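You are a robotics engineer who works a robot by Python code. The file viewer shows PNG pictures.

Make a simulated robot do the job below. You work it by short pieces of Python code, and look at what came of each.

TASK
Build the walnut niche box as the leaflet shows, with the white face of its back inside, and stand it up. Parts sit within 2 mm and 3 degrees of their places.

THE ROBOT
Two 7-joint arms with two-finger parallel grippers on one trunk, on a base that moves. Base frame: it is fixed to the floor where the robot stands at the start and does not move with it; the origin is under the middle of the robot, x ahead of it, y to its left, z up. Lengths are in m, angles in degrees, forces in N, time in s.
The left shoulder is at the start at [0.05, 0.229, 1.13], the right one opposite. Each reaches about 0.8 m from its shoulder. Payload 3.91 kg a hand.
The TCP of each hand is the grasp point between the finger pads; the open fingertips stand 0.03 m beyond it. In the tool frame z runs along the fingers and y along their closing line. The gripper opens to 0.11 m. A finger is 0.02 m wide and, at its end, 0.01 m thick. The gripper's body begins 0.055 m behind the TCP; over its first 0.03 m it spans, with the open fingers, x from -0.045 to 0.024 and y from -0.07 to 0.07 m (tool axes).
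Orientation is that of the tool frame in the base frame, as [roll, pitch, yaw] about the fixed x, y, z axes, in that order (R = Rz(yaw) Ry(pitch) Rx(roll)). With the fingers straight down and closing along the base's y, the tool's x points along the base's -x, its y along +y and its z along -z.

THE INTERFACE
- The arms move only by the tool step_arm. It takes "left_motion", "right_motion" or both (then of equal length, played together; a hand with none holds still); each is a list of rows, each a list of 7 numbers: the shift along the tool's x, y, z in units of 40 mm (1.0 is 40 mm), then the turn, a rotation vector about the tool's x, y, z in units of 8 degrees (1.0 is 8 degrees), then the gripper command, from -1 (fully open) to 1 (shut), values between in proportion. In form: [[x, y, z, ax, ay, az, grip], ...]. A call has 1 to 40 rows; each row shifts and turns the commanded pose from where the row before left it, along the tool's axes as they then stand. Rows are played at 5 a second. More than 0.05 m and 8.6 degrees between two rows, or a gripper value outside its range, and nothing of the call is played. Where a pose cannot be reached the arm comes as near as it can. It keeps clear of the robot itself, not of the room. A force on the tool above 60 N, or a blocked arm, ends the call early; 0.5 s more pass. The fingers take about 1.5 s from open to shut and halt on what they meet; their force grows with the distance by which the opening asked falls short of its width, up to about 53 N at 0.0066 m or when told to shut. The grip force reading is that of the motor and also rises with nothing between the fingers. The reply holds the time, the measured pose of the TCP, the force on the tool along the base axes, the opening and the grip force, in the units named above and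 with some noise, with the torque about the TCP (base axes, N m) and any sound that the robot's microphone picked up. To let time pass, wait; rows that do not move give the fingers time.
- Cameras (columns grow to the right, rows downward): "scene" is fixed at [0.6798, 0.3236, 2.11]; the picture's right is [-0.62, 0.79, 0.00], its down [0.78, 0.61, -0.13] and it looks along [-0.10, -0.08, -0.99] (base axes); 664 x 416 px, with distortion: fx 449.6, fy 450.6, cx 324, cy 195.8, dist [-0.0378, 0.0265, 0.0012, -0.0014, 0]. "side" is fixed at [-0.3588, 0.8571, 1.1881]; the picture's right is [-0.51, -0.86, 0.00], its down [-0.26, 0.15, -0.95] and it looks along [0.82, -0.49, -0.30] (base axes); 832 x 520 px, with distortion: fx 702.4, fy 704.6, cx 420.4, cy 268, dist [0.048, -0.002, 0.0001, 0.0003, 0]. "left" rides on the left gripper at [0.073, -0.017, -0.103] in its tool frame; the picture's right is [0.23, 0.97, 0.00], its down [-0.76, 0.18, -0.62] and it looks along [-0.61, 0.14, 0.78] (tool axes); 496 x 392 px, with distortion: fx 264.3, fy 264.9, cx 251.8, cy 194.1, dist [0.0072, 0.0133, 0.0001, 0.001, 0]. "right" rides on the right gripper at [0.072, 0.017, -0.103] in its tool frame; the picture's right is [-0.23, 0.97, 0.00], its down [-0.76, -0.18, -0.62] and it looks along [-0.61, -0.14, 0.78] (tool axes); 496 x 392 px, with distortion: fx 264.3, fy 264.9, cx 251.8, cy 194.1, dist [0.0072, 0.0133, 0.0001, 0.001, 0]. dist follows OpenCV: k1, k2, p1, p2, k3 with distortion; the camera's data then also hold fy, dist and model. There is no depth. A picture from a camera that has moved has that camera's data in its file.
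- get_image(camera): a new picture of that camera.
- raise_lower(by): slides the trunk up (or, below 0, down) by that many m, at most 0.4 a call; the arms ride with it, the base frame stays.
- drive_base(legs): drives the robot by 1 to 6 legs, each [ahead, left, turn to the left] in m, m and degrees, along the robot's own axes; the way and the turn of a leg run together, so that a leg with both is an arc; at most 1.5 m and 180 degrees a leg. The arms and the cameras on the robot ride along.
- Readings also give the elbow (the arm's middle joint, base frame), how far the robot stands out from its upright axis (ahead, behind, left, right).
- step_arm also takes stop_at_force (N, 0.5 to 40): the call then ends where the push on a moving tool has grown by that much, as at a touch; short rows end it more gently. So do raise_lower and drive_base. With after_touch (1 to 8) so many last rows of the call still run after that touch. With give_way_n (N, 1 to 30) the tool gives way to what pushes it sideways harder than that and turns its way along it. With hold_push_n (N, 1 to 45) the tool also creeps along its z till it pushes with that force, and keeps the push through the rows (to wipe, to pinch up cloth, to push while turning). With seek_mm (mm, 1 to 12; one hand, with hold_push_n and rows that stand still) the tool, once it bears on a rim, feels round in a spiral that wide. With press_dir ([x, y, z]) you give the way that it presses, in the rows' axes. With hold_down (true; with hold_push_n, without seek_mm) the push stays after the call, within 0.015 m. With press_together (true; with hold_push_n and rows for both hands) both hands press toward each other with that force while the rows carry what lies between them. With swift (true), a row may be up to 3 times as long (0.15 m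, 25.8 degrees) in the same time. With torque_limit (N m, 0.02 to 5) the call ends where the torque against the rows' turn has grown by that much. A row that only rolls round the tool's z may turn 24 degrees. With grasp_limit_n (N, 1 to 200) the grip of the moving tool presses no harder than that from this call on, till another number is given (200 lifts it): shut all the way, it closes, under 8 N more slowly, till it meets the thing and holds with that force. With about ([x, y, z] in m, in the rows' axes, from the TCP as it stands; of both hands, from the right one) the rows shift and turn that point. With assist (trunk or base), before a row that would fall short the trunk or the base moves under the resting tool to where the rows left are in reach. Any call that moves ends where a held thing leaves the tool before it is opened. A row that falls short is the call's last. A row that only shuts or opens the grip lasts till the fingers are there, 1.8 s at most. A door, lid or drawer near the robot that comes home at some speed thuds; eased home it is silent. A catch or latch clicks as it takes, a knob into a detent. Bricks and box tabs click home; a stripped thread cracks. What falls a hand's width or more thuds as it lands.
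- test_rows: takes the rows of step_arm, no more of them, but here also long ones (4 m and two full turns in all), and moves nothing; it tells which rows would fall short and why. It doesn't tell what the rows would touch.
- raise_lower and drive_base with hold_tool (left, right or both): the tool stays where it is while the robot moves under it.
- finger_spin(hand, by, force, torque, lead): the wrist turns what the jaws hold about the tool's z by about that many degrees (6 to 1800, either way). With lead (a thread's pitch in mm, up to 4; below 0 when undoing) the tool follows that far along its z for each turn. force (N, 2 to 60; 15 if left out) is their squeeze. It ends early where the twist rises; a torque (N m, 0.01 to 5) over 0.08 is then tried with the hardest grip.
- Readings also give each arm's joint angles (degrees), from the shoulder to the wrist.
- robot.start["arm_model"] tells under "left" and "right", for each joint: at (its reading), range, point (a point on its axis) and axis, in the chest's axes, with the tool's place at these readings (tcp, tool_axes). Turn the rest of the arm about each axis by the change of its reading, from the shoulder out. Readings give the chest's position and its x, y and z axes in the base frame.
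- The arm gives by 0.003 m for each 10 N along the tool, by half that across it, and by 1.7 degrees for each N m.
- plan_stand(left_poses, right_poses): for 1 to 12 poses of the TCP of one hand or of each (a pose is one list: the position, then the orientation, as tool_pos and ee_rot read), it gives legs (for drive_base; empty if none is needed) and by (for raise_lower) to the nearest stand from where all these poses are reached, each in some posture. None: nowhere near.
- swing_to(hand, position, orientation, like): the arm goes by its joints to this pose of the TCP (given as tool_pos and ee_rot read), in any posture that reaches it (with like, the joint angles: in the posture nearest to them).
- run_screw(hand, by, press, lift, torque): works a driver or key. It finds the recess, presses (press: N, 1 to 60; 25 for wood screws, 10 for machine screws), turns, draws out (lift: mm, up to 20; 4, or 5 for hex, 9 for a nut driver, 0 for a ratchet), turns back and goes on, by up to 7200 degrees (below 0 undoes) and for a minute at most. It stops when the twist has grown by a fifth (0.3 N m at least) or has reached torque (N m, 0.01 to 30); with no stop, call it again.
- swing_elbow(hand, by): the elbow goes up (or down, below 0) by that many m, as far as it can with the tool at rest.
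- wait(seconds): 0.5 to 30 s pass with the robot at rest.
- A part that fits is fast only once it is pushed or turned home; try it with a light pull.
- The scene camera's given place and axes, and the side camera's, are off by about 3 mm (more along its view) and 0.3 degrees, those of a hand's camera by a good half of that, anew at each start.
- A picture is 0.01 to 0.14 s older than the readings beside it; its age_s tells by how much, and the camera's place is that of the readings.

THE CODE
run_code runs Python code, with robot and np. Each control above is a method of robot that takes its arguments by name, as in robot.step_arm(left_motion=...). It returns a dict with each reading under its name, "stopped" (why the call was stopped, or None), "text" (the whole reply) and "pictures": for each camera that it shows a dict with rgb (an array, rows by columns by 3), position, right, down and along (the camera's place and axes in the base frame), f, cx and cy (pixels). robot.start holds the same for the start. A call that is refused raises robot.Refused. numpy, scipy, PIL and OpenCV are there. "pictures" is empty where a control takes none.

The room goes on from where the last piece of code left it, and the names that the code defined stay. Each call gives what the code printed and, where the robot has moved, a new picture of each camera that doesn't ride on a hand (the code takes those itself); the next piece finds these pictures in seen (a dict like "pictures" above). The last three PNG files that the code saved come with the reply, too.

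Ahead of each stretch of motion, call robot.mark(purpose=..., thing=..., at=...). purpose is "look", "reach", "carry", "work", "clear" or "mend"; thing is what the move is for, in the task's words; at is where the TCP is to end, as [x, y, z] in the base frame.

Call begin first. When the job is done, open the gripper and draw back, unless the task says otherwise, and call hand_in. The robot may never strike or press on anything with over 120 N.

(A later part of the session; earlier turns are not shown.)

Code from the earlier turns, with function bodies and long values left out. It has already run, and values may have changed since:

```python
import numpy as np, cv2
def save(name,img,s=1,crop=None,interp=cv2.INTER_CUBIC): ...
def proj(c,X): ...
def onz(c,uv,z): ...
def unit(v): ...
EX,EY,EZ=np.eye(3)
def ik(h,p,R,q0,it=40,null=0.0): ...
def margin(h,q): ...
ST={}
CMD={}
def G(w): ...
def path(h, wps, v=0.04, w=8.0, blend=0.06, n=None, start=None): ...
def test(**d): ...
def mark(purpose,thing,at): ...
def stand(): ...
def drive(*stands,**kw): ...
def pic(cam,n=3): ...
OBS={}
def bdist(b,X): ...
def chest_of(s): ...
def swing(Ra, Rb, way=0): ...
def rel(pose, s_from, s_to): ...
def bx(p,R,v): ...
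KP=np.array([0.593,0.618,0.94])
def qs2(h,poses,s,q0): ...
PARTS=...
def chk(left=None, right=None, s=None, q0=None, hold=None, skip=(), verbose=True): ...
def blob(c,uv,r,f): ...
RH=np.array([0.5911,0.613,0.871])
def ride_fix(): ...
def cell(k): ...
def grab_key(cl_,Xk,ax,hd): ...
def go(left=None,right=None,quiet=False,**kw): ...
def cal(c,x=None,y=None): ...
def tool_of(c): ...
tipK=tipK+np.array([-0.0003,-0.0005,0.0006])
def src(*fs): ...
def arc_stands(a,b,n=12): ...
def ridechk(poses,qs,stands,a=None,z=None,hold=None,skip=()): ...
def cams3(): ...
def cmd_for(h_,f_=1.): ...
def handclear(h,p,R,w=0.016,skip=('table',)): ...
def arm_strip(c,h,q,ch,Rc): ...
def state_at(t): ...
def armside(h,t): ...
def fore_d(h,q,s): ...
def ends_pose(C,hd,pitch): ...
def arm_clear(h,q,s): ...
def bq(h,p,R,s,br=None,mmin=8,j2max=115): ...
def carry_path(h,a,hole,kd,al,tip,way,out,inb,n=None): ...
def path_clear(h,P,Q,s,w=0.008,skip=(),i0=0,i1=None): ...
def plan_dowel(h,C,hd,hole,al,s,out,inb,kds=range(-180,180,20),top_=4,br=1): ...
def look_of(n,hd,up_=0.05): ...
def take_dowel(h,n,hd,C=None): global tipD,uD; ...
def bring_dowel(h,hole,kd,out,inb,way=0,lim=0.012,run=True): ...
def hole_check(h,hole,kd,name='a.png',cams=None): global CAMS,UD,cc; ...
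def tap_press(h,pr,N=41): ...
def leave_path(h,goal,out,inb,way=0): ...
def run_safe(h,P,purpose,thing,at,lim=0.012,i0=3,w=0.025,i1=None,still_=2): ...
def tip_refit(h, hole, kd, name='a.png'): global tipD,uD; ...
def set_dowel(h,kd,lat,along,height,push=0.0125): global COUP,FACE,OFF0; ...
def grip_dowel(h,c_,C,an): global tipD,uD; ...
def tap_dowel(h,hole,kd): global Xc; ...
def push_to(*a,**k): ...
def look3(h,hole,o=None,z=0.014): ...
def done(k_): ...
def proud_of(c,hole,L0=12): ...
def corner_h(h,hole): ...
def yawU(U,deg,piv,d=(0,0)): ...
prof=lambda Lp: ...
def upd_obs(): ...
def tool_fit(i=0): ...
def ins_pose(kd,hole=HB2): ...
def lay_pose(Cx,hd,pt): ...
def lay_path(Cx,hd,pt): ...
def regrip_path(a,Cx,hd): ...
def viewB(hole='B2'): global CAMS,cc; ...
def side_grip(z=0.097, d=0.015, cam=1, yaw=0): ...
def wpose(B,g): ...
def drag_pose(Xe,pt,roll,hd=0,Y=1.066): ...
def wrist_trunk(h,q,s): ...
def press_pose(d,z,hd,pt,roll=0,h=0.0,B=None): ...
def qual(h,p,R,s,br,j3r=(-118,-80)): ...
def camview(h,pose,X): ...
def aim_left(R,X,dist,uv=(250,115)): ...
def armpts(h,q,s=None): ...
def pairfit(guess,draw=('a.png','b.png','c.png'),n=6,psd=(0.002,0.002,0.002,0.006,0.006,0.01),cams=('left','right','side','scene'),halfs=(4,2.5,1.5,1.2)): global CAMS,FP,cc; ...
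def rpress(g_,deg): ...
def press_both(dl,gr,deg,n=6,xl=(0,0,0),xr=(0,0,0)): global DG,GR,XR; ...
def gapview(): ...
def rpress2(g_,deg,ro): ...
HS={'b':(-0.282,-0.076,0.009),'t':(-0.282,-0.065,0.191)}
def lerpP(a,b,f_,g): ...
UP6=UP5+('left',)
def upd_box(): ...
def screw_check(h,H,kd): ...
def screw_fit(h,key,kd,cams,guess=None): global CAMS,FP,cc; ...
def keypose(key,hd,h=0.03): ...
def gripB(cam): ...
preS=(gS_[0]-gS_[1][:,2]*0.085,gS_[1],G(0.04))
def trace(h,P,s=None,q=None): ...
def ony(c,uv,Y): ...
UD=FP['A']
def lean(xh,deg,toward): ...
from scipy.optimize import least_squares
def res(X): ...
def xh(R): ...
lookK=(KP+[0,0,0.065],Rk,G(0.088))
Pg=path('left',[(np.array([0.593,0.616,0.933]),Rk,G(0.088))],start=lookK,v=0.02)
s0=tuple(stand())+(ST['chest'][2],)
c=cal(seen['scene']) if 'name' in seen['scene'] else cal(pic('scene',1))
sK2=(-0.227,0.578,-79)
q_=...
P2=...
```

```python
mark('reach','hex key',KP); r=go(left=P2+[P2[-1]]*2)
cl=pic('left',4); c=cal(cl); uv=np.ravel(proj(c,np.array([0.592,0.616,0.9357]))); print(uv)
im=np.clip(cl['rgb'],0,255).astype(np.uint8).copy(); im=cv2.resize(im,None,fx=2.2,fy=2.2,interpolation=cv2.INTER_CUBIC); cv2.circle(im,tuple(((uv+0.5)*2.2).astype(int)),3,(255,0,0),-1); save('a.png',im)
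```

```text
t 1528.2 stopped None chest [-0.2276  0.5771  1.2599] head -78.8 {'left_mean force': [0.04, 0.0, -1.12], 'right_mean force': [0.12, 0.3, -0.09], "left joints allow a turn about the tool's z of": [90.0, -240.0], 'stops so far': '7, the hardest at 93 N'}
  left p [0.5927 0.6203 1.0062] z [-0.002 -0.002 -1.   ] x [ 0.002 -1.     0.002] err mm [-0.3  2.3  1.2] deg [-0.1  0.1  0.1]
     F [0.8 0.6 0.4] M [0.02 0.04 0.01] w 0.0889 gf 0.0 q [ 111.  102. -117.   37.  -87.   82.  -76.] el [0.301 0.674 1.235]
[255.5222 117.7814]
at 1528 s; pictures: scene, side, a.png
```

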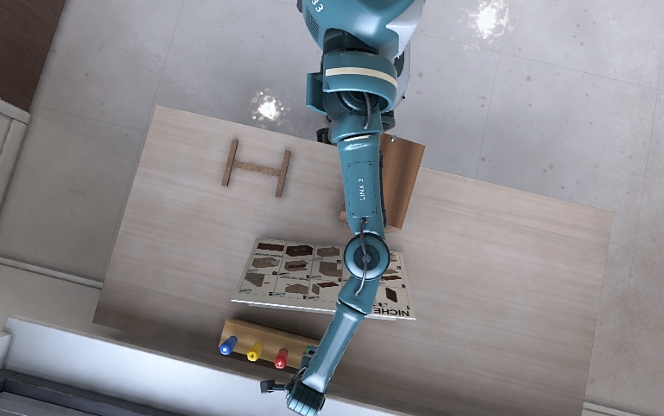

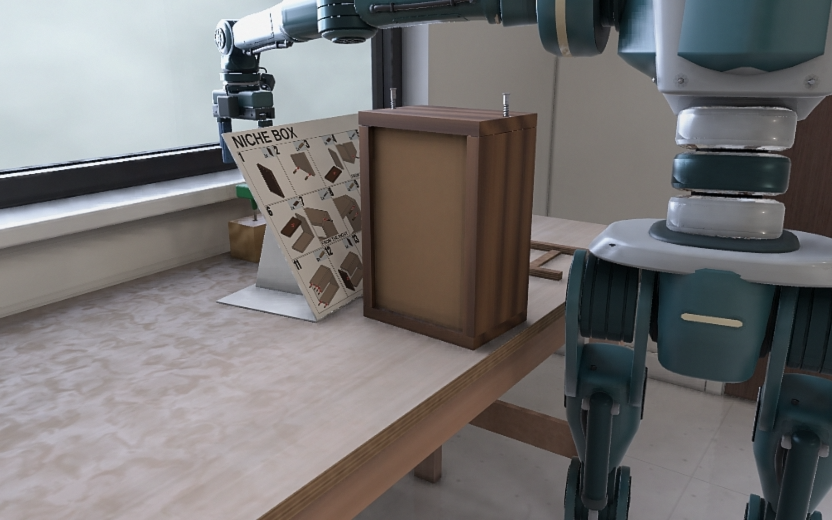

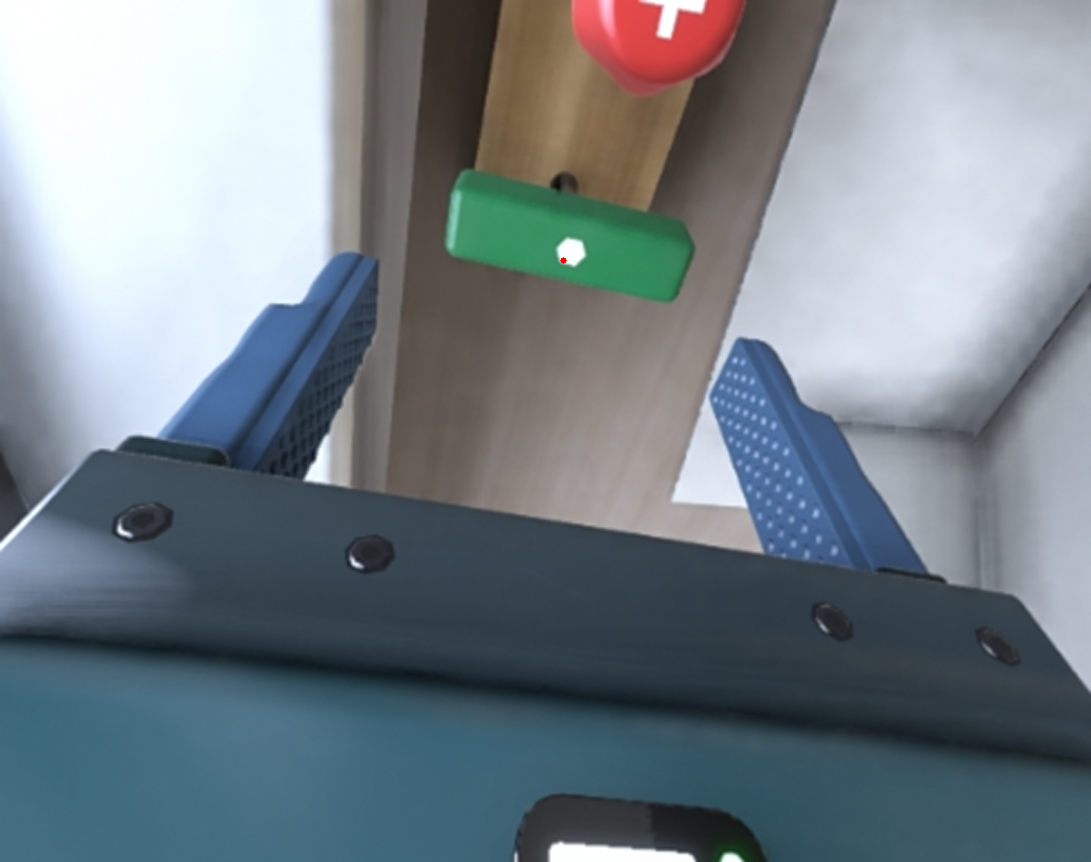

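```python
m=blob(c,np.array([259,114.]),10,lambda a:a[...,0]); Xk=onz(c,m,0.9357); print(m,Xk)
e1=onz(c,np.array([455,257.])/2.2-0.5,0.934); e2=onz(c,np.array([668,301.])/2.2-0.5,0.934); print(e1,e2,np.degrees(np.arctan2(*(e1-e2)[[1,0]])))
hole=onz(c,np.array([565,186.])/2.2-0.5,0.871); print('hole',hole, RH)
tp,tR=tool_of(c); print(tp,tR.round(3))
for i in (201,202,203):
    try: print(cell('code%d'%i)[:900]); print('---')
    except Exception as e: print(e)
```

```text
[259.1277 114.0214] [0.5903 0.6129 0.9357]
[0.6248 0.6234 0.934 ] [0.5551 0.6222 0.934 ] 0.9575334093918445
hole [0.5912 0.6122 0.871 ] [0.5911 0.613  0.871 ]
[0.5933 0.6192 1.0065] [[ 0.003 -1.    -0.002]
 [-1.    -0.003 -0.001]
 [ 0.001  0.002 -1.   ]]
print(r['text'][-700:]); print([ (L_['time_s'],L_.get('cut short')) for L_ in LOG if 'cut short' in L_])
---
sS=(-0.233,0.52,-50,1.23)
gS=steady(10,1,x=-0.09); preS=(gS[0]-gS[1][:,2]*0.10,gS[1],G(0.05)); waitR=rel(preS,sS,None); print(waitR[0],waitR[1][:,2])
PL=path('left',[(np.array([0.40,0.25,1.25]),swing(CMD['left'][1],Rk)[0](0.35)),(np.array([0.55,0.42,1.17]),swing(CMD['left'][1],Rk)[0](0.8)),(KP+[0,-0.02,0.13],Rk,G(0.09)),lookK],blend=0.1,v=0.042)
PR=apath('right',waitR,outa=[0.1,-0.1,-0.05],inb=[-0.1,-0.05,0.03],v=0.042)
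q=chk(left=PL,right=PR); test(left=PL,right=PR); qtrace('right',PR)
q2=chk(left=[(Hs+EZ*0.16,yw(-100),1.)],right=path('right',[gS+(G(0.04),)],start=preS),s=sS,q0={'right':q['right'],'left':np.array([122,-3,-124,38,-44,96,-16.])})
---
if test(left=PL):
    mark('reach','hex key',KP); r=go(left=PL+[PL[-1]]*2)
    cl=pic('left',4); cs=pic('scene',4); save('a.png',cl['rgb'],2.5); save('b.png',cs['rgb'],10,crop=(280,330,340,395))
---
at 1528 s; pictures: none, as the robot has not moved
```

```python
gK=grab_key(cl,Xk,unit(np.array([0.005,-0.004,-1])),-89.3)
cl2=pic('left',4); save('a.png',cl2['rgb'],2.2)
```

```text
left n 5 err 0.0000 margin 19 jump 20 j2max 102 q [  58.   90. -120.   30.  -31.   63.  -85.] el [0.31 0.62 1.24]
  right n 5 err 0.0000 margin 25 jump 0 j2max 69 q [ 74.  69. -70. 119. -76.  55. -65.] el [-0.7   0.31  1.23]
   {'l-arm': (0.031, ('wrist', 'drivers', 4)), 'l-hand': (0.021, ('hand', 'drivers', 4)), 'l-finger': (0.002, ('finger', 'key', 4)), 'r-arm': (0.438, ('upper', 'U5', 4)), 'r-hand': (0.505, ('hand', 'table', 4)), 'r-finger': (0.426, ('finger', 'table', 4)), 'l-r': (0.328, ('upper', 'upper', 4))}
test(5 rows): every row is in reach
t 1531.6 stopped None chest [-0.228   0.5771  1.2603] head -78.8 {"left joints allow a turn about the tool's z of": [90.0, -250.0], 'stops so far': '7, the hardest at 93 N'}
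  left p [0.5923 0.6141 0.9304] z [ 0.007  0.    -1.   ] x [ 0.013 -1.     0.   ] err mm [ 2.3  2.4 -2. ] deg [ 0.2 -0.   0.2]
     F [ 0.3  0.7 -0.2] M [-0.04 -0.01 -0.04] w 0.0889 gf 0.0 q [ 153.  107. -148.   30. -101.   79.  -78.] el [0.297 0.648 1.183]
t 1532.8 stopped None chest [-0.2279  0.5772  1.2603] head -78.8 {'left_mean force': [-0.14, -0.11, 0.15], 'right_mean force': [0.34, 0.13, 0.13], "left joints allow a turn about the tool's z of": [90.0, -250.0], 'stops so far': '7, the hardest at 93 N'}
  left p [0.5922 0.6143 0.9304] z [ 0.007  0.    -1.   ] x [ 0.013 -1.     0.   ] err mm [ 2.2  2.6 -2. ] deg [ 0.2 -0.   0.2]
     F [-0.9  0.1  0.5] M [ 0.02 -0.01 -0.01] w 0.0754 gf 52.6 q [ 153.  107. -148.   30. -101.   79.  -78.] el [0.297 0.648 1.183]
at 1533 s; pictures: scene, side, a.png
```

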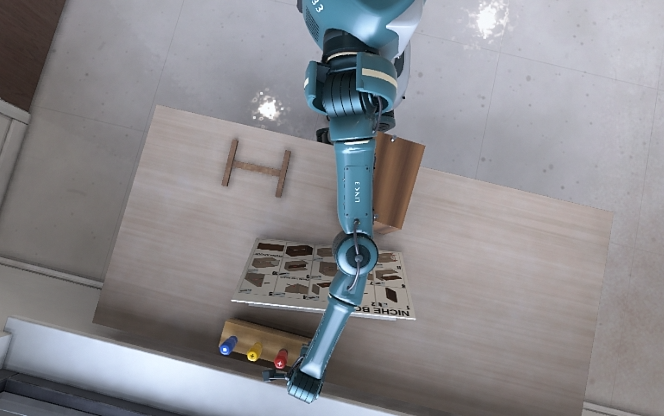

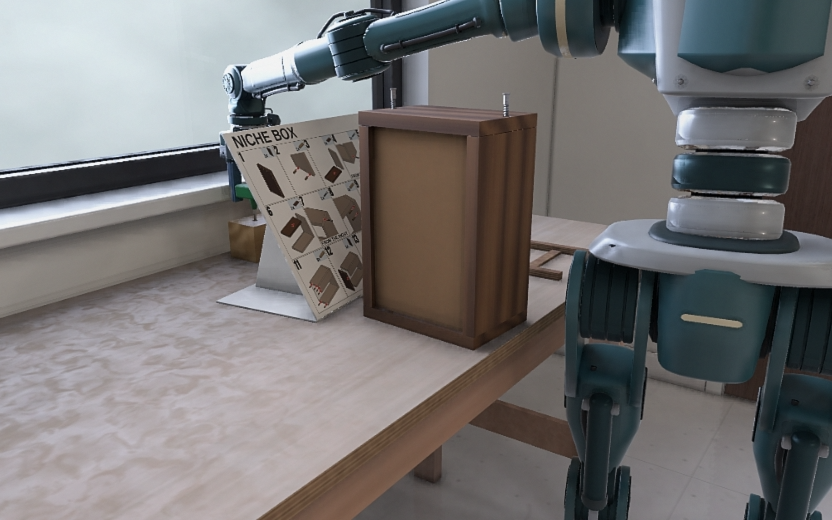

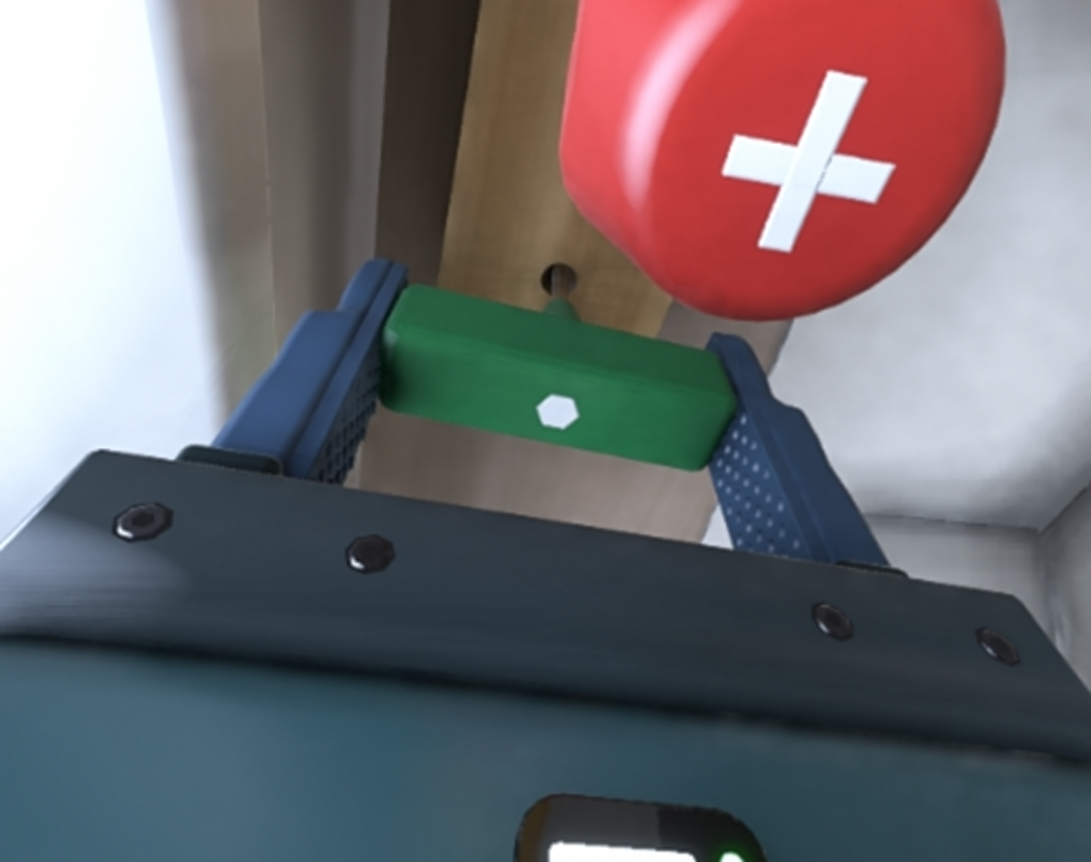

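```python
sS=(-0.33,0.66,-18); zS=ST['chest'][2]
p0,R0,_=CMD['left']
up=(p0+EZ*0.085,R0,1.)
for H1 in [(np.array([0.33,0.67,1.28]),lean(-70,18,0),1.),(np.array([0.33,0.67,1.28]),lean(-50,22,0),1.),(np.array([0.30,0.68,1.28]),lean(-50,25,10),1.)]:
    PL=path('left',[up],v=0.025)[:-1]+path('left',[up,(np.array([0.552,0.60,1.13]),R0,1.),(np.array([0.50,0.62,1.23]),lean(-85,8,0),1.),H1],start=(p0+EZ*0.07,R0,1.),blend=0.04)[1:]
    r=qs2('left',PL,None,np.array([111.,102,-117,37,-87,82,-76]))
    print(None if r is None else (r['m'],r['q'].round(0),path_clear('left',PL,r['Q'],None,w=0.075,i0=4)))
    if r:
        q=r['q']; out=[]
        for s in arc_stands(stand(),sS,8):
            s=s+(zS,); ch,Rc=chest_of(s); q,e=ik('left',Rc.T@(H1[0]-ch),Rc.T@H1[1],q,it=30,null=0.1); out.append((round(margin('left',q)),arm_clear('left',q,s)[0],round(e,3)))
        print(out,q.round(0))
    test(left=PL)
print(np.round(arc_stands(stand(),sS,8),3))
for k in 'tb':
  for hd in (-70,-50,-30,0):
    p,R=keypose(k,hd,0.035); ch,Rc=chest_of(sS+(zS,)); qq,e=ik('left',Rc.T@(p-ch),Rc.T@R,q,it=60,null=0.1); print(k,hd,p.round(3),qq.round(0),round(e,4))
```

```text
None
test(15 rows): left hand would fall short: row 15 (row 15: joint 2, 6 at its end (1 is at the shoulder); short by 0.016 m and 1.0 degrees; another posture of the arm reaches the last pose; with assist the robot looks for a place from which the rows are in reach)
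None
test(15 rows): left hand would fall short: row 15 (row 15: joint 2, 6 at its end (1 is at the shoulder); short by 0.016 m and 3.0 degrees; another posture of the arm reaches the last pose; with assist the robot looks for a place from which the rows are in reach)
None
test(16 rows): left hand would fall short: row 15, 16 (row 15: joint 2, 6 at its end (1 is at the shoulder); short by 0.031 m and 5.0 degrees; another posture of the arm reaches the last pose; with assist the robot looks for a place from which the rows are in reach)
[[ -0.235   0.593 -71.186]
 [ -0.244   0.607 -63.588]
 [ -0.255   0.621 -55.99 ]
 [ -0.268   0.632 -48.392]
 [ -0.282   0.642 -40.794]
 [ -0.297   0.65  -33.196]
 [ -0.313   0.656 -25.598]
 [ -0.33    0.66  -18.   ]]
t -70 [0.21  0.681 1.26 ] [104.  33. -76.  79. -82. 113.  -3.] 0.0
t -50 [0.211 0.681 1.26 ] [104.  33. -76.  79. -82. 113.  17.] 0.0
t -30 [0.211 0.681 1.26 ] [104.  33. -76.  79. -82. 113.  37.] 0.0
t 0 [0.212 0.683 1.26 ] [104.  33. -77.  79. -82. 113.  66.] 0.0
b -70 [0.028 0.683 1.26 ] [103.  38. -66. 117. -65. 113.  35.] 0.0
b -50 [0.028 0.684 1.26 ] [103.  38. -66. 117. -65. 113.  54.] 0.0
b -30 [0.029 0.684 1.26 ] [103.  38. -66. 117. -65. 113.  74.] 0.0
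b 0 [0.03  0.685 1.26 ] [103.  38. -66. 117. -65. 113. 104.] 0.0
at 1533 s; pictures: scene, side
```

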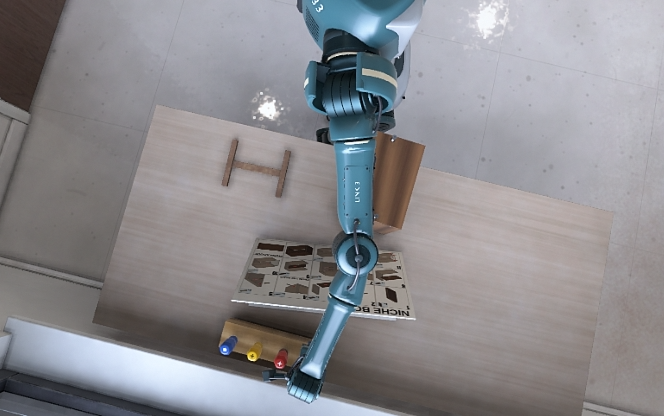

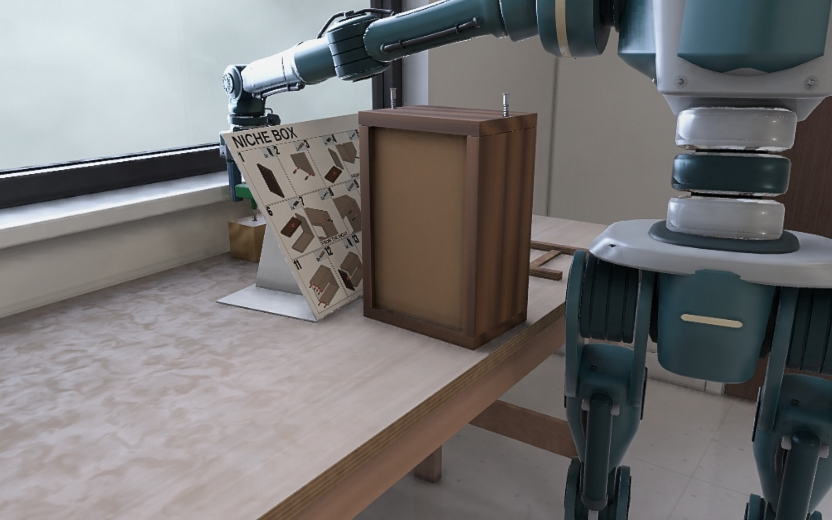

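```python
legsS=[(-0.275,0.60,-60),sS]
def hold_trace(h,pose,q,legs,z,a=None):
    a=a or stand(); out=[]
    for b in legs:
        for s in arc_stands(a,b,5):
            s=s+(z,); ch,Rc=chest_of(s); q,e=ik(h,Rc.T@(pose[0]-ch),Rc.T@pose[1],q,it=30,null=0.1); out.append((round(margin(h,q)),arm_clear(h,q,s)[0],round(float(e),3)))
        a=b
    return out,q
cands={}
for nm,H1 in {'a':(np.array([0.40,0.63,1.26]),lean(-65,28,-10),1.),'b':(np.array([0.38,0.64,1.26]),lean(-65,30,-10),1.),'c':(np.array([0.36,0.60,1.26]),lean(-65,30,-20),1.)}.items():
    PL=path('left',[up,(np.array([0.552,0.60,1.13]),R0,1.),(np.array([0.51,0.61,1.22]),lean(-85,10,0),1.),H1],blend=0.025,v=0.03)
    r=qs2('left',PL,None,np.array([111.,102,-117,37,-87,82,-76]))
    print(nm,None if r is None else (r['m'],r['q'].round(0),path_clear('left',PL,r['Q'],None,w=0.075,i0=4)))
    if r: print(hold_trace('left',H1,r['q'],legsS,zS))
    test(left=PL); cands[nm]=(H1,PL)
for P in PL: print(P[0].round(3),(P[0]+P[1]@tipK).round(3),min((round(float(bdist(b,(P[0]+P[1]@tipK)[None]).min()),3),n) for n,b in OBS.items() if n!='key'))
```

```text
a (6, array([ 95., 141., -56., 116., -96., 104., -16.]), (0.041, 'drivers', 4))
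([(10, 0.081, 0.0), (16, 0.084, 0.0), (22, 0.085, 0.0), (24, 0.086, 0.0), (23, 0.09, 0.0), (8, 0.091, 0.0), (11, 0.115, 0.0), (17, 0.135, 0.0), (23, 0.153, 0.0), (30, 0.167, 0.0)], array([ 102.2279,   13.3892,  -76.244 ,   37.0119, -110.53  ,   85.3511,  -24.8881]))
test(16 rows): every row is in reach
b (3, array([ 99., 144., -55., 121., -97., 107., -17.]), (0.045, 'drivers', 4))
([(8, 0.075, 0.0), (13, 0.081, 0.0), (19, 0.083, 0.0), (24, 0.086, 0.0), (24, 0.091, 0.0), (11, 0.096, 0.0), (10, 0.114, 0.0), (16, 0.135, 0.0), (21, 0.155, 0.0), (28, 0.171, 0.0)], array([ 100.5808,   21.0894,  -75.3501,   53.1531, -112.1704,   87.2154,  -17.2752]))
test(16 rows): every row is in reach
c (5, array([ 99., 142., -54., 125., -91., 105.,  -8.]), (0.042, 'drivers', 4))
([(10, 0.077, 0.0), (15, 0.082, 0.0), (22, 0.083, 0.0), (24, 0.086, 0.0), (24, 0.089, 0.0), (11, 0.093, 0.0), (12, 0.112, 0.0), (17, 0.131, 0.0), (23, 0.15, 0.0), (29, 0.165, 0.0)], array([  99.6573,   18.9493,  -73.3673,   55.2369, -110.3892,   86.2573,  -12.7127]))
test(17 rows): every row is in reach
[0.59  0.612 0.947] [0.591 0.614 0.822] (-0.022, 'rack')
[0.59  0.612 0.975] [0.591 0.614 0.851] (-0.021, 'rack')
[0.59  0.612 1.004] [0.591 0.614 0.879] (0.007, 'rack')
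[0.585 0.61  1.032] [0.586 0.612 0.907] (0.035, 'rack')
[0.576 0.607 1.059] [0.577 0.609 0.934] (0.042, 'drivers')
[0.567 0.605 1.086] [0.568 0.607 0.961] (0.041, 'drivers')
[0.558 0.602 1.113] [0.559 0.604 0.988] (0.041, 'drivers')
[0.547 0.601 1.14 ] [0.551 0.604 1.015] (0.047, 'drivers')
[0.535 0.604 1.166] [0.545 0.606 1.041] (0.065, 'drivers')
[0.523 0.607 1.192] [0.538 0.609 1.068] (0.089, 'drivers')
[0.508 0.609 1.214] [0.53  0.61  1.091] (0.088, 'leaflet')
[0.485 0.608 1.227] [0.512 0.606 1.105] (0.077, 'leaflet')
[0.457 0.606 1.234] [0.491 0.6   1.114] (0.065, 'leaflet')
[0.429 0.605 1.242] [0.47  0.593 1.124] (0.061, 'leaflet')
[0.402 0.603 1.249] [0.449 0.588 1.134] (0.065, 'leaflet')
[0.374 0.601 1.256] [0.429 0.583 1.145] (0.077, 'leaflet')
[0.36 0.6  1.26] [0.418 0.581 1.151] (0.085, 'leaflet')
at 1533 s; pictures: scene, side
```

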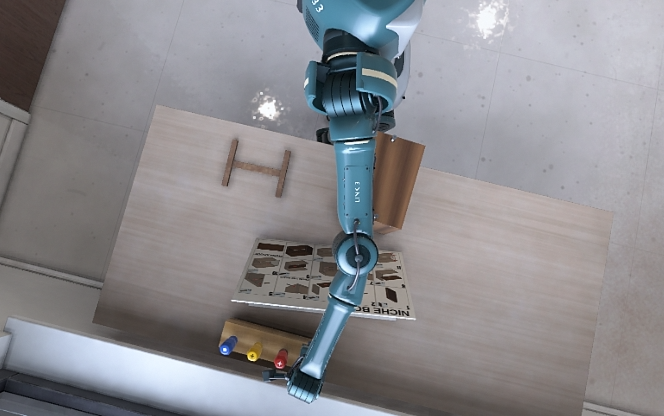

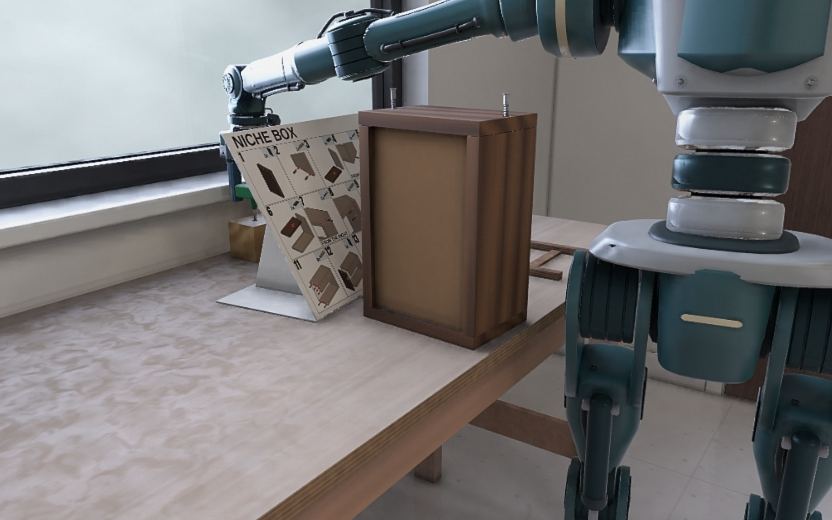

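```python
H1,PL=cands['a']
mark('carry','hex key',H1[0]); r=go(left=PL+[PL[-1]])
cl=pic('left',4); save('a.png',cl['rgb'],2.2)
```

```text
t 1536.6 stopped None chest [-0.2282  0.5761  1.2614] head -78.8 {"left joints allow a turn about the tool's z of": [150.0, -190.0], 'stops so far': '7, the hardest at 93 N'}
  left p [0.3987 0.6326 1.2615] z [ 0.461 -0.08  -0.884] x [ 0.357 -0.895  0.267] err mm [-1.3  2.6  1.5] deg [ 0.1  0.1 -0. ]
     F [ 0.7  1.2 -1.8] M [-0.    0.02  0.04] w 0.0754 gf 52.6 q [ 93. 142. -56. 116. -95. 103. -17.] el [0.159 0.843 1.261]
at 1537 s; pictures: scene, side, a.png
```

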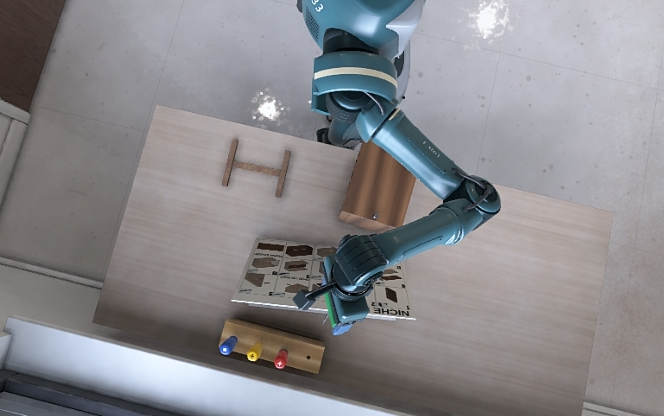

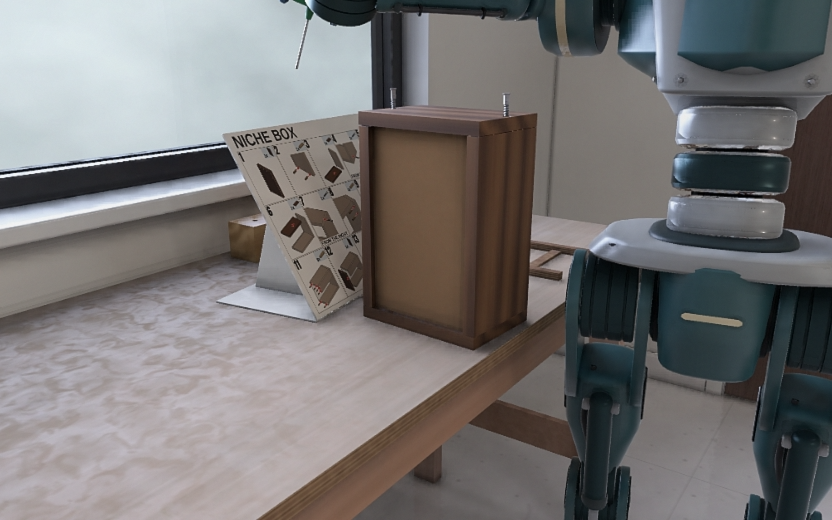

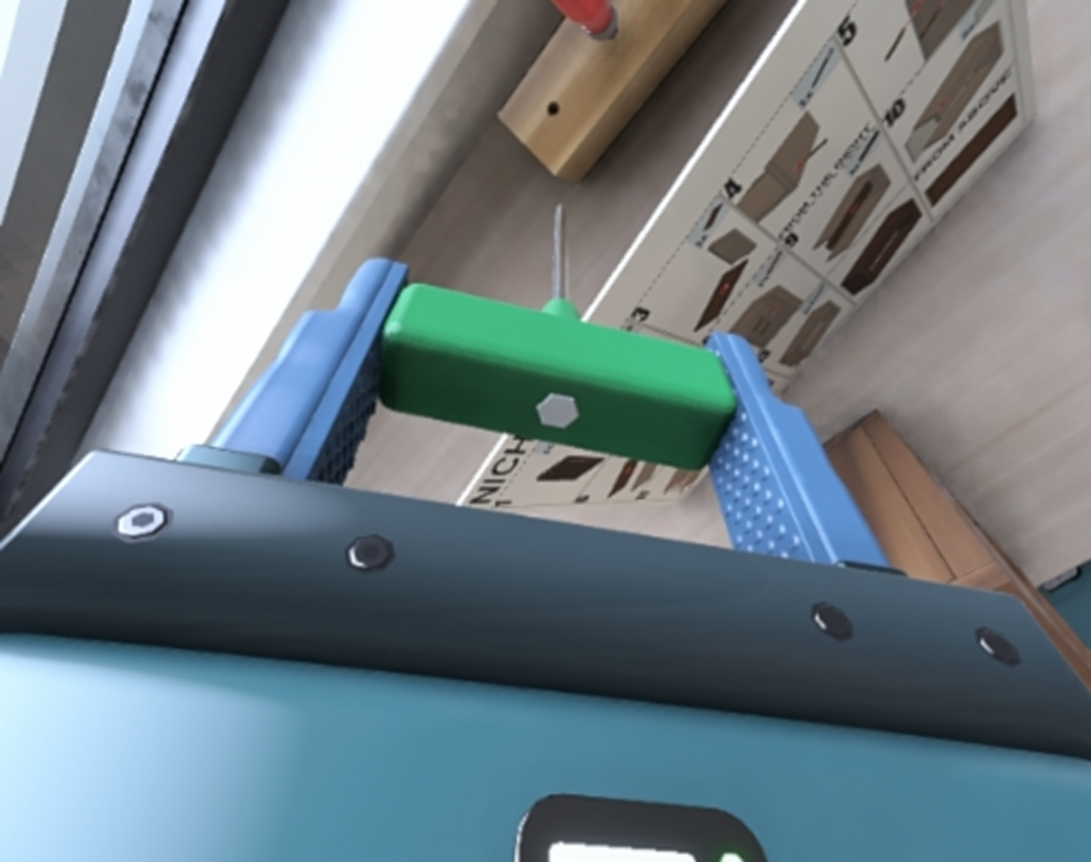

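```python
cd=pic('side',4); c=cal(cl); d=cal(cd); tp,tR=tool_of(c); tip=tp+tR@tipK; print(tipK,tip)
def zoom(cc,uv,r=14,s=28,pts=()):
    x0,y0=int(uv[0])-r,int(uv[1])-r
    im=np.clip(cv2.resize(cc['rgb'][y0:y0+2*r,x0:x0+2*r],None,fx=s,fy=s,interpolation=cv2.INTER_CUBIC),0,255).astype(np.uint8).copy()
    for q,col in pts: cv2.circle(im,tuple(np.round((np.ravel(q)-[x0,y0]+0.5)*s-0.5).astype(int)),3,col,-1)
    return im,(lambda x,y:np.array([x0+(x+0.5)/s-0.5,y0+(y+0.5)/s-0.5]))
u1=np.ravel(proj(c,tip)); u2=np.ravel(proj(d,tip))
i1,f1=zoom(c,u1,pts=[(u1,(255,0,0))]); i2,f2=zoom(d,u2,pts=[(u2,(255,0,0))]); save('a.png',np.hstack([i1,i2]))
```

```text
[-0.0024 -0.0003  0.1249] [0.4575 0.6241 1.15  ]
at 1537 s; pictures: a.png
```

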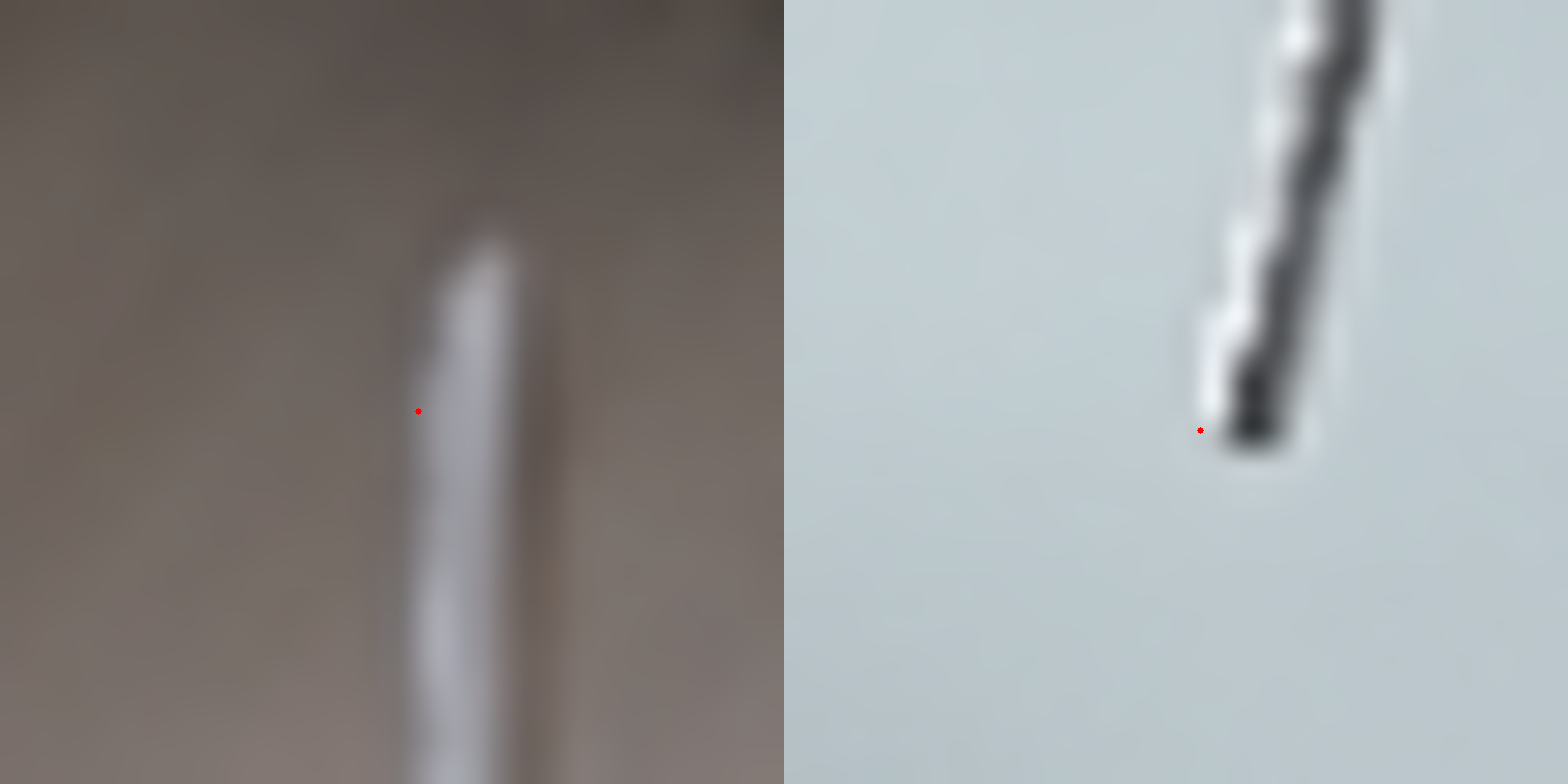

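```python
t1=f1(490,302); t2=f2(456,448)
s=least_squares(lambda v: np.r_[np.ravel(proj(c,tp+tR@v))-t1,0.5*(np.ravel(proj(d,tp+tR@v))-t2)],tipK); print(s.x,s.fun.round(2))
m=blob(c,np.array([253,186.]),14,lambda a:a[...,0]); 
# the mark on the handle, in tool axes
Pm=least_squares(lambda v: np.r_[np.ravel(proj(c,tp+tR@v))-m,(v[2]-(s.x[2]-0.1285))*1e4],np.zeros(3)).x; print('mark',Pm)
tipK=s.x.copy()
print(hold_trace('left',CMD['left'],ST['left']['q'],legsS,zS))
ridechk({'right':CMD['right']},{'right':ST['right']['q']},legsS)
```

```text
[0.0008 0.0012 0.1264] [ 0.02 -0.   -0.06 -0.02]
mark [-0.0011 -0.0003 -0.0021]
([(10, 0.081, 0.0), (15, 0.084, 0.0), (22, 0.085, 0.0), (24, 0.086, 0.0), (23, 0.09, 0.0), (8, 0.091, 0.0), (11, 0.115, 0.0), (17, 0.135, 0.0), (23, 0.153, 0.0), (30, 0.167, 0.0)], array([ 102.228 ,   13.3892,  -76.2445,   37.0119, -110.5295,   85.3509,  -24.8881]))
 ride {'rarm': (0.316, 'w:U5'), 'rhand': (0.28, 'h:U5'), 'rfinger': (0.237, 'f:U5')}
at 1537 s; pictures: none, as the robot has not moved
```

```python
mark('carry','hex key',keypose('t',-50,0.04)[0]); r=drive(*legsS,hold_tool='left'); ride_fix(); print(stand())
```

```text
t 1546.2 stopped None chest [-0.3287  0.6605  1.2611] head -17.6 {'stops so far': '7, the hardest at 93 N'}
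  left p [0.4002 0.6411 1.2607] z [ 0.461 -0.076 -0.884] x [ 0.369 -0.89   0.269] err mm [ 0.2 11.1  0.7] deg [-0.   0.1  0.8]
     F [ 0.4  0.6 -0.4] M [-0.04  0.01 -0.02] w 0.0754 gf 52.5 q [  98.   12.  -61.   38. -125.   90.  -27.] el [0.09  0.82  1.309]
  right p [0.033  0.3596 1.1319] z [ 0.448  0.547 -0.707] x [-0.16   0.827  0.539] err mm [-0.2 -0.3  0.5] deg [-0. -0. -0.]
     F [ 0.2  0.4 -0.7] M [0.03 0.03 0.  ] w 0.0391 gf 0.2 q [ 74.  69. -70. 119. -76.  55. -65.] el [-0.317  0.12   1.232]
(np.float64(-0.3287195460060588), np.float64(0.6605406091078864), np.float64(-17.55197355640784))
at 1546 s; pictures: scene, side
```

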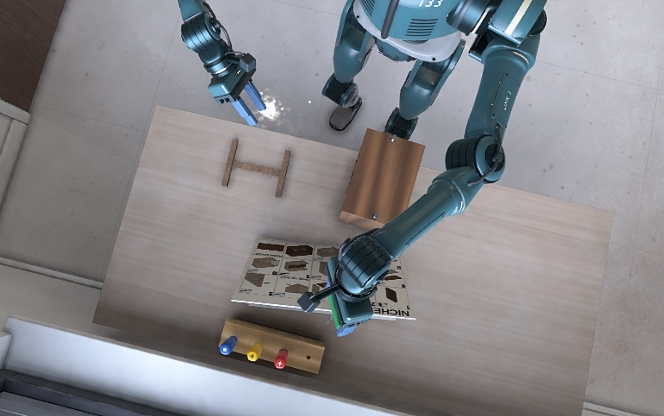

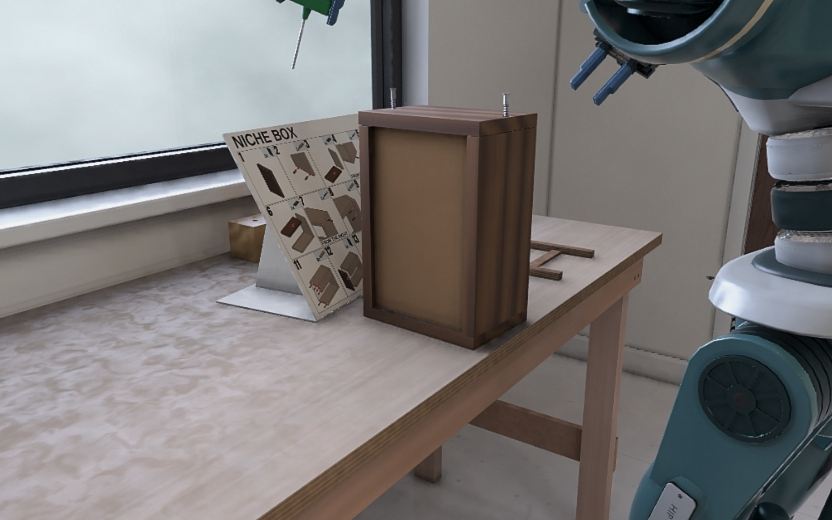

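```python
CMD['left']=(ST['left']['p'].copy(),ST['left']['R'].copy(),1.)
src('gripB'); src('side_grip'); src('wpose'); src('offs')
gS_=wpose(UD,gripB(1)); print(gS_[0],gS_[1].round(2),preS[0],preS[1].round(2),preS[2],G(0.05))
print({k:np.round(PARTS[k],4).tolist() for k in UP6})
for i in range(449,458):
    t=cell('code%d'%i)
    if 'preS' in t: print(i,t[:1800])
```

```text
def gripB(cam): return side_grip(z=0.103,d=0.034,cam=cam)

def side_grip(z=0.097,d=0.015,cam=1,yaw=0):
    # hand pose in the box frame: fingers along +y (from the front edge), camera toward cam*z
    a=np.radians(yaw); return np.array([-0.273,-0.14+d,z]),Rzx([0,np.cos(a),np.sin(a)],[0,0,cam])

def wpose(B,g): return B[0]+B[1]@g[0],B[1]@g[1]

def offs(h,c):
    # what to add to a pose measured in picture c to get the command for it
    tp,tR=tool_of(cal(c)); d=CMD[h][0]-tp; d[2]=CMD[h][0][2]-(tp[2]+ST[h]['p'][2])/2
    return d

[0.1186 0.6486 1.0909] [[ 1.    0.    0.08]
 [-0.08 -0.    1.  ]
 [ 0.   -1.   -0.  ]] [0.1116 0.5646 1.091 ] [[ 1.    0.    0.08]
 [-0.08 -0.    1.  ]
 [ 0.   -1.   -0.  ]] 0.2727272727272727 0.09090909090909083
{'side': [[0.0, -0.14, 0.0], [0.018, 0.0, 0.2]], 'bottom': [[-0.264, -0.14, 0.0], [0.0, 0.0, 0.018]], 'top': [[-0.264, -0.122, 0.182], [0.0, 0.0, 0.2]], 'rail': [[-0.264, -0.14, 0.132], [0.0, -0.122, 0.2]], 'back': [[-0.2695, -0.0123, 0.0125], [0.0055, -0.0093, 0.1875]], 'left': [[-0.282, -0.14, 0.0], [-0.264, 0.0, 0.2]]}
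at 1546 s; pictures: none, as the robot has not moved
```

```python
Hs=bx(*UD,HS['t']); print(Hs)
hovT=keypose('t',-70,0.052)+(1.,)
PL=path('left',[(np.array([0.29,0.67,1.285]),lean(-68,10,-10),1.),hovT],v=0.03,w=5)
preS=(gS_[0]-gS_[1][:,2]*0.085,gS_[1],G(0.04))
PR=path('right',[(preS[0]-gS_[1][:,2]*0.04+EZ*0.005,swing(CMD['right'][1],gS_[1])[0](0.9),G(0.04)),preS],v=0.035)
print(len(PL),len(PR)); n=max(len(PL),len(PR))
PL=path('left',[(np.array([0.29,0.67,1.285]),lean(-68,10,-10),1.),hovT],v=0.03,w=5,n=n)
q=chk(left=PL,right=PR); test(left=PL,right=PR)
for P in PL[-8:]: print((P[0]+P[1]@tipK).round(3))
```

```text
[0.2095 0.6829 1.0999]
8 17
  left n 17 err 0.0000 margin 18 jump 6 j2max 30 q [ 128.   30. -113.   77.  -58.   96.  -11.] el [0.04 0.93 1.43]
  right n 17 err 0.0000 margin 26 jump 5 j2max 68 q [ 58.  29. -73.  83. -25.  53.  -4.] el [-0.16  0.23  1.12]
   {'l-arm': (0.149, ('upper', 'U5', 0)), 'l-hand': (0.174, ('hand', 'scrT', 2)), 'l-finger': (0.115, ('finger', 'scrT', 16)), 'r-arm': (0.136, ('wrist', 'U5', 16)), 'r-hand': (0.106, ('hand', 'U5', 16)), 'r-finger': (0.024, ('finger', 'U5', 16)), 'l-r': (0.169, ('finger', 'finger', 16))}
test(17 rows): every row is in reach
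[0.31  0.664 1.158]
[0.294 0.667 1.158]
[0.279 0.67  1.157]
[0.263 0.673 1.156]
[0.248 0.676 1.155]
[0.233 0.679 1.153]
[0.217 0.681 1.152]
[0.209 0.683 1.152]
at 1546 s; pictures: scene, side
```

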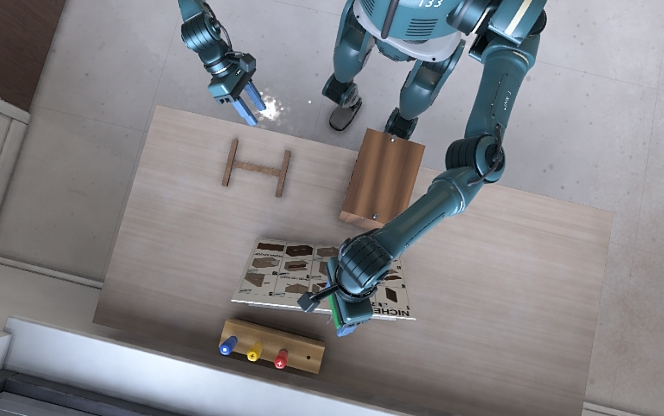

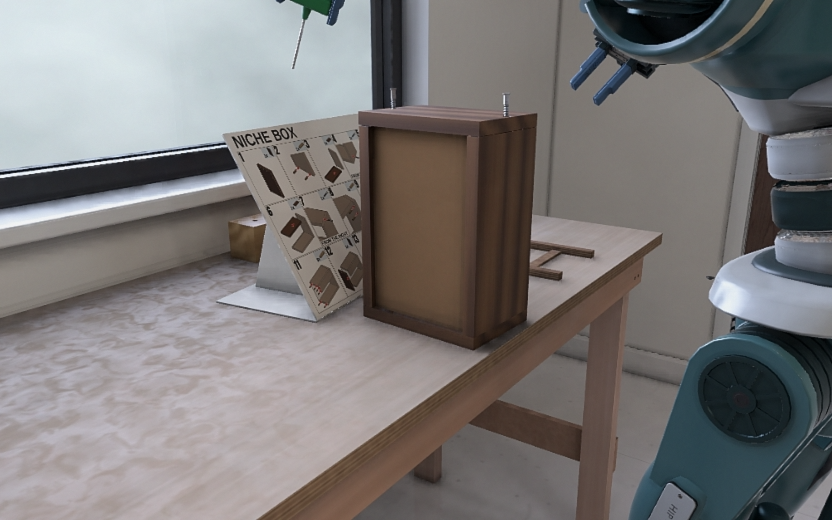

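```python
mark('reach','box',gS_[0]); r=go(left=PL+[PL[-1]]*2,right=PR+[PR[-1]]*2)
cr=pic('right',4); cl=pic('left',4); cd=pic('side',4)
save('a.png',cr['rgb'],2.4); save('b.png',cl['rgb'],2.4)
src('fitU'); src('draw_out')
```

```text
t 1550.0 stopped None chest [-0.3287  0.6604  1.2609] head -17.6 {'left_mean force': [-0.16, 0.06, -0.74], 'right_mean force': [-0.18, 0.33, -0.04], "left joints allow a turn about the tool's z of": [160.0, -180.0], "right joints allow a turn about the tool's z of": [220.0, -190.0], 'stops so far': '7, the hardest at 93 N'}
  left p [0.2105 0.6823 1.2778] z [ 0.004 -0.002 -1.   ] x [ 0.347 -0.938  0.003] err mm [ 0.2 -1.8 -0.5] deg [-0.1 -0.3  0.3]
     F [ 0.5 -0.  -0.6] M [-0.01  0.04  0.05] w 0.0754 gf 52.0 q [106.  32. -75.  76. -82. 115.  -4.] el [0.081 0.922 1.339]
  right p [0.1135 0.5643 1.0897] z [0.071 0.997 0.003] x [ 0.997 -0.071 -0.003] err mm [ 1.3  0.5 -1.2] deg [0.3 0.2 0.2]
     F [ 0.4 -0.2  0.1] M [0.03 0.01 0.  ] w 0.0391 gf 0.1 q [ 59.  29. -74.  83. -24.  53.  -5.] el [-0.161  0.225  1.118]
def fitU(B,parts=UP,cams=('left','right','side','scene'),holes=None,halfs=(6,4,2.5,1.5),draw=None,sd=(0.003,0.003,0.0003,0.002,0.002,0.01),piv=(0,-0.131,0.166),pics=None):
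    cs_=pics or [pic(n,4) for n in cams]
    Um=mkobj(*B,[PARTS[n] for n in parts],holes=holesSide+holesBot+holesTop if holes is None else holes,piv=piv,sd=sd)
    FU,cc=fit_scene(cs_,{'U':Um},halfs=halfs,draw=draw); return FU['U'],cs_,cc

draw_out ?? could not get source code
at 1550 s; pictures: scene, side, a.png, b.png
```

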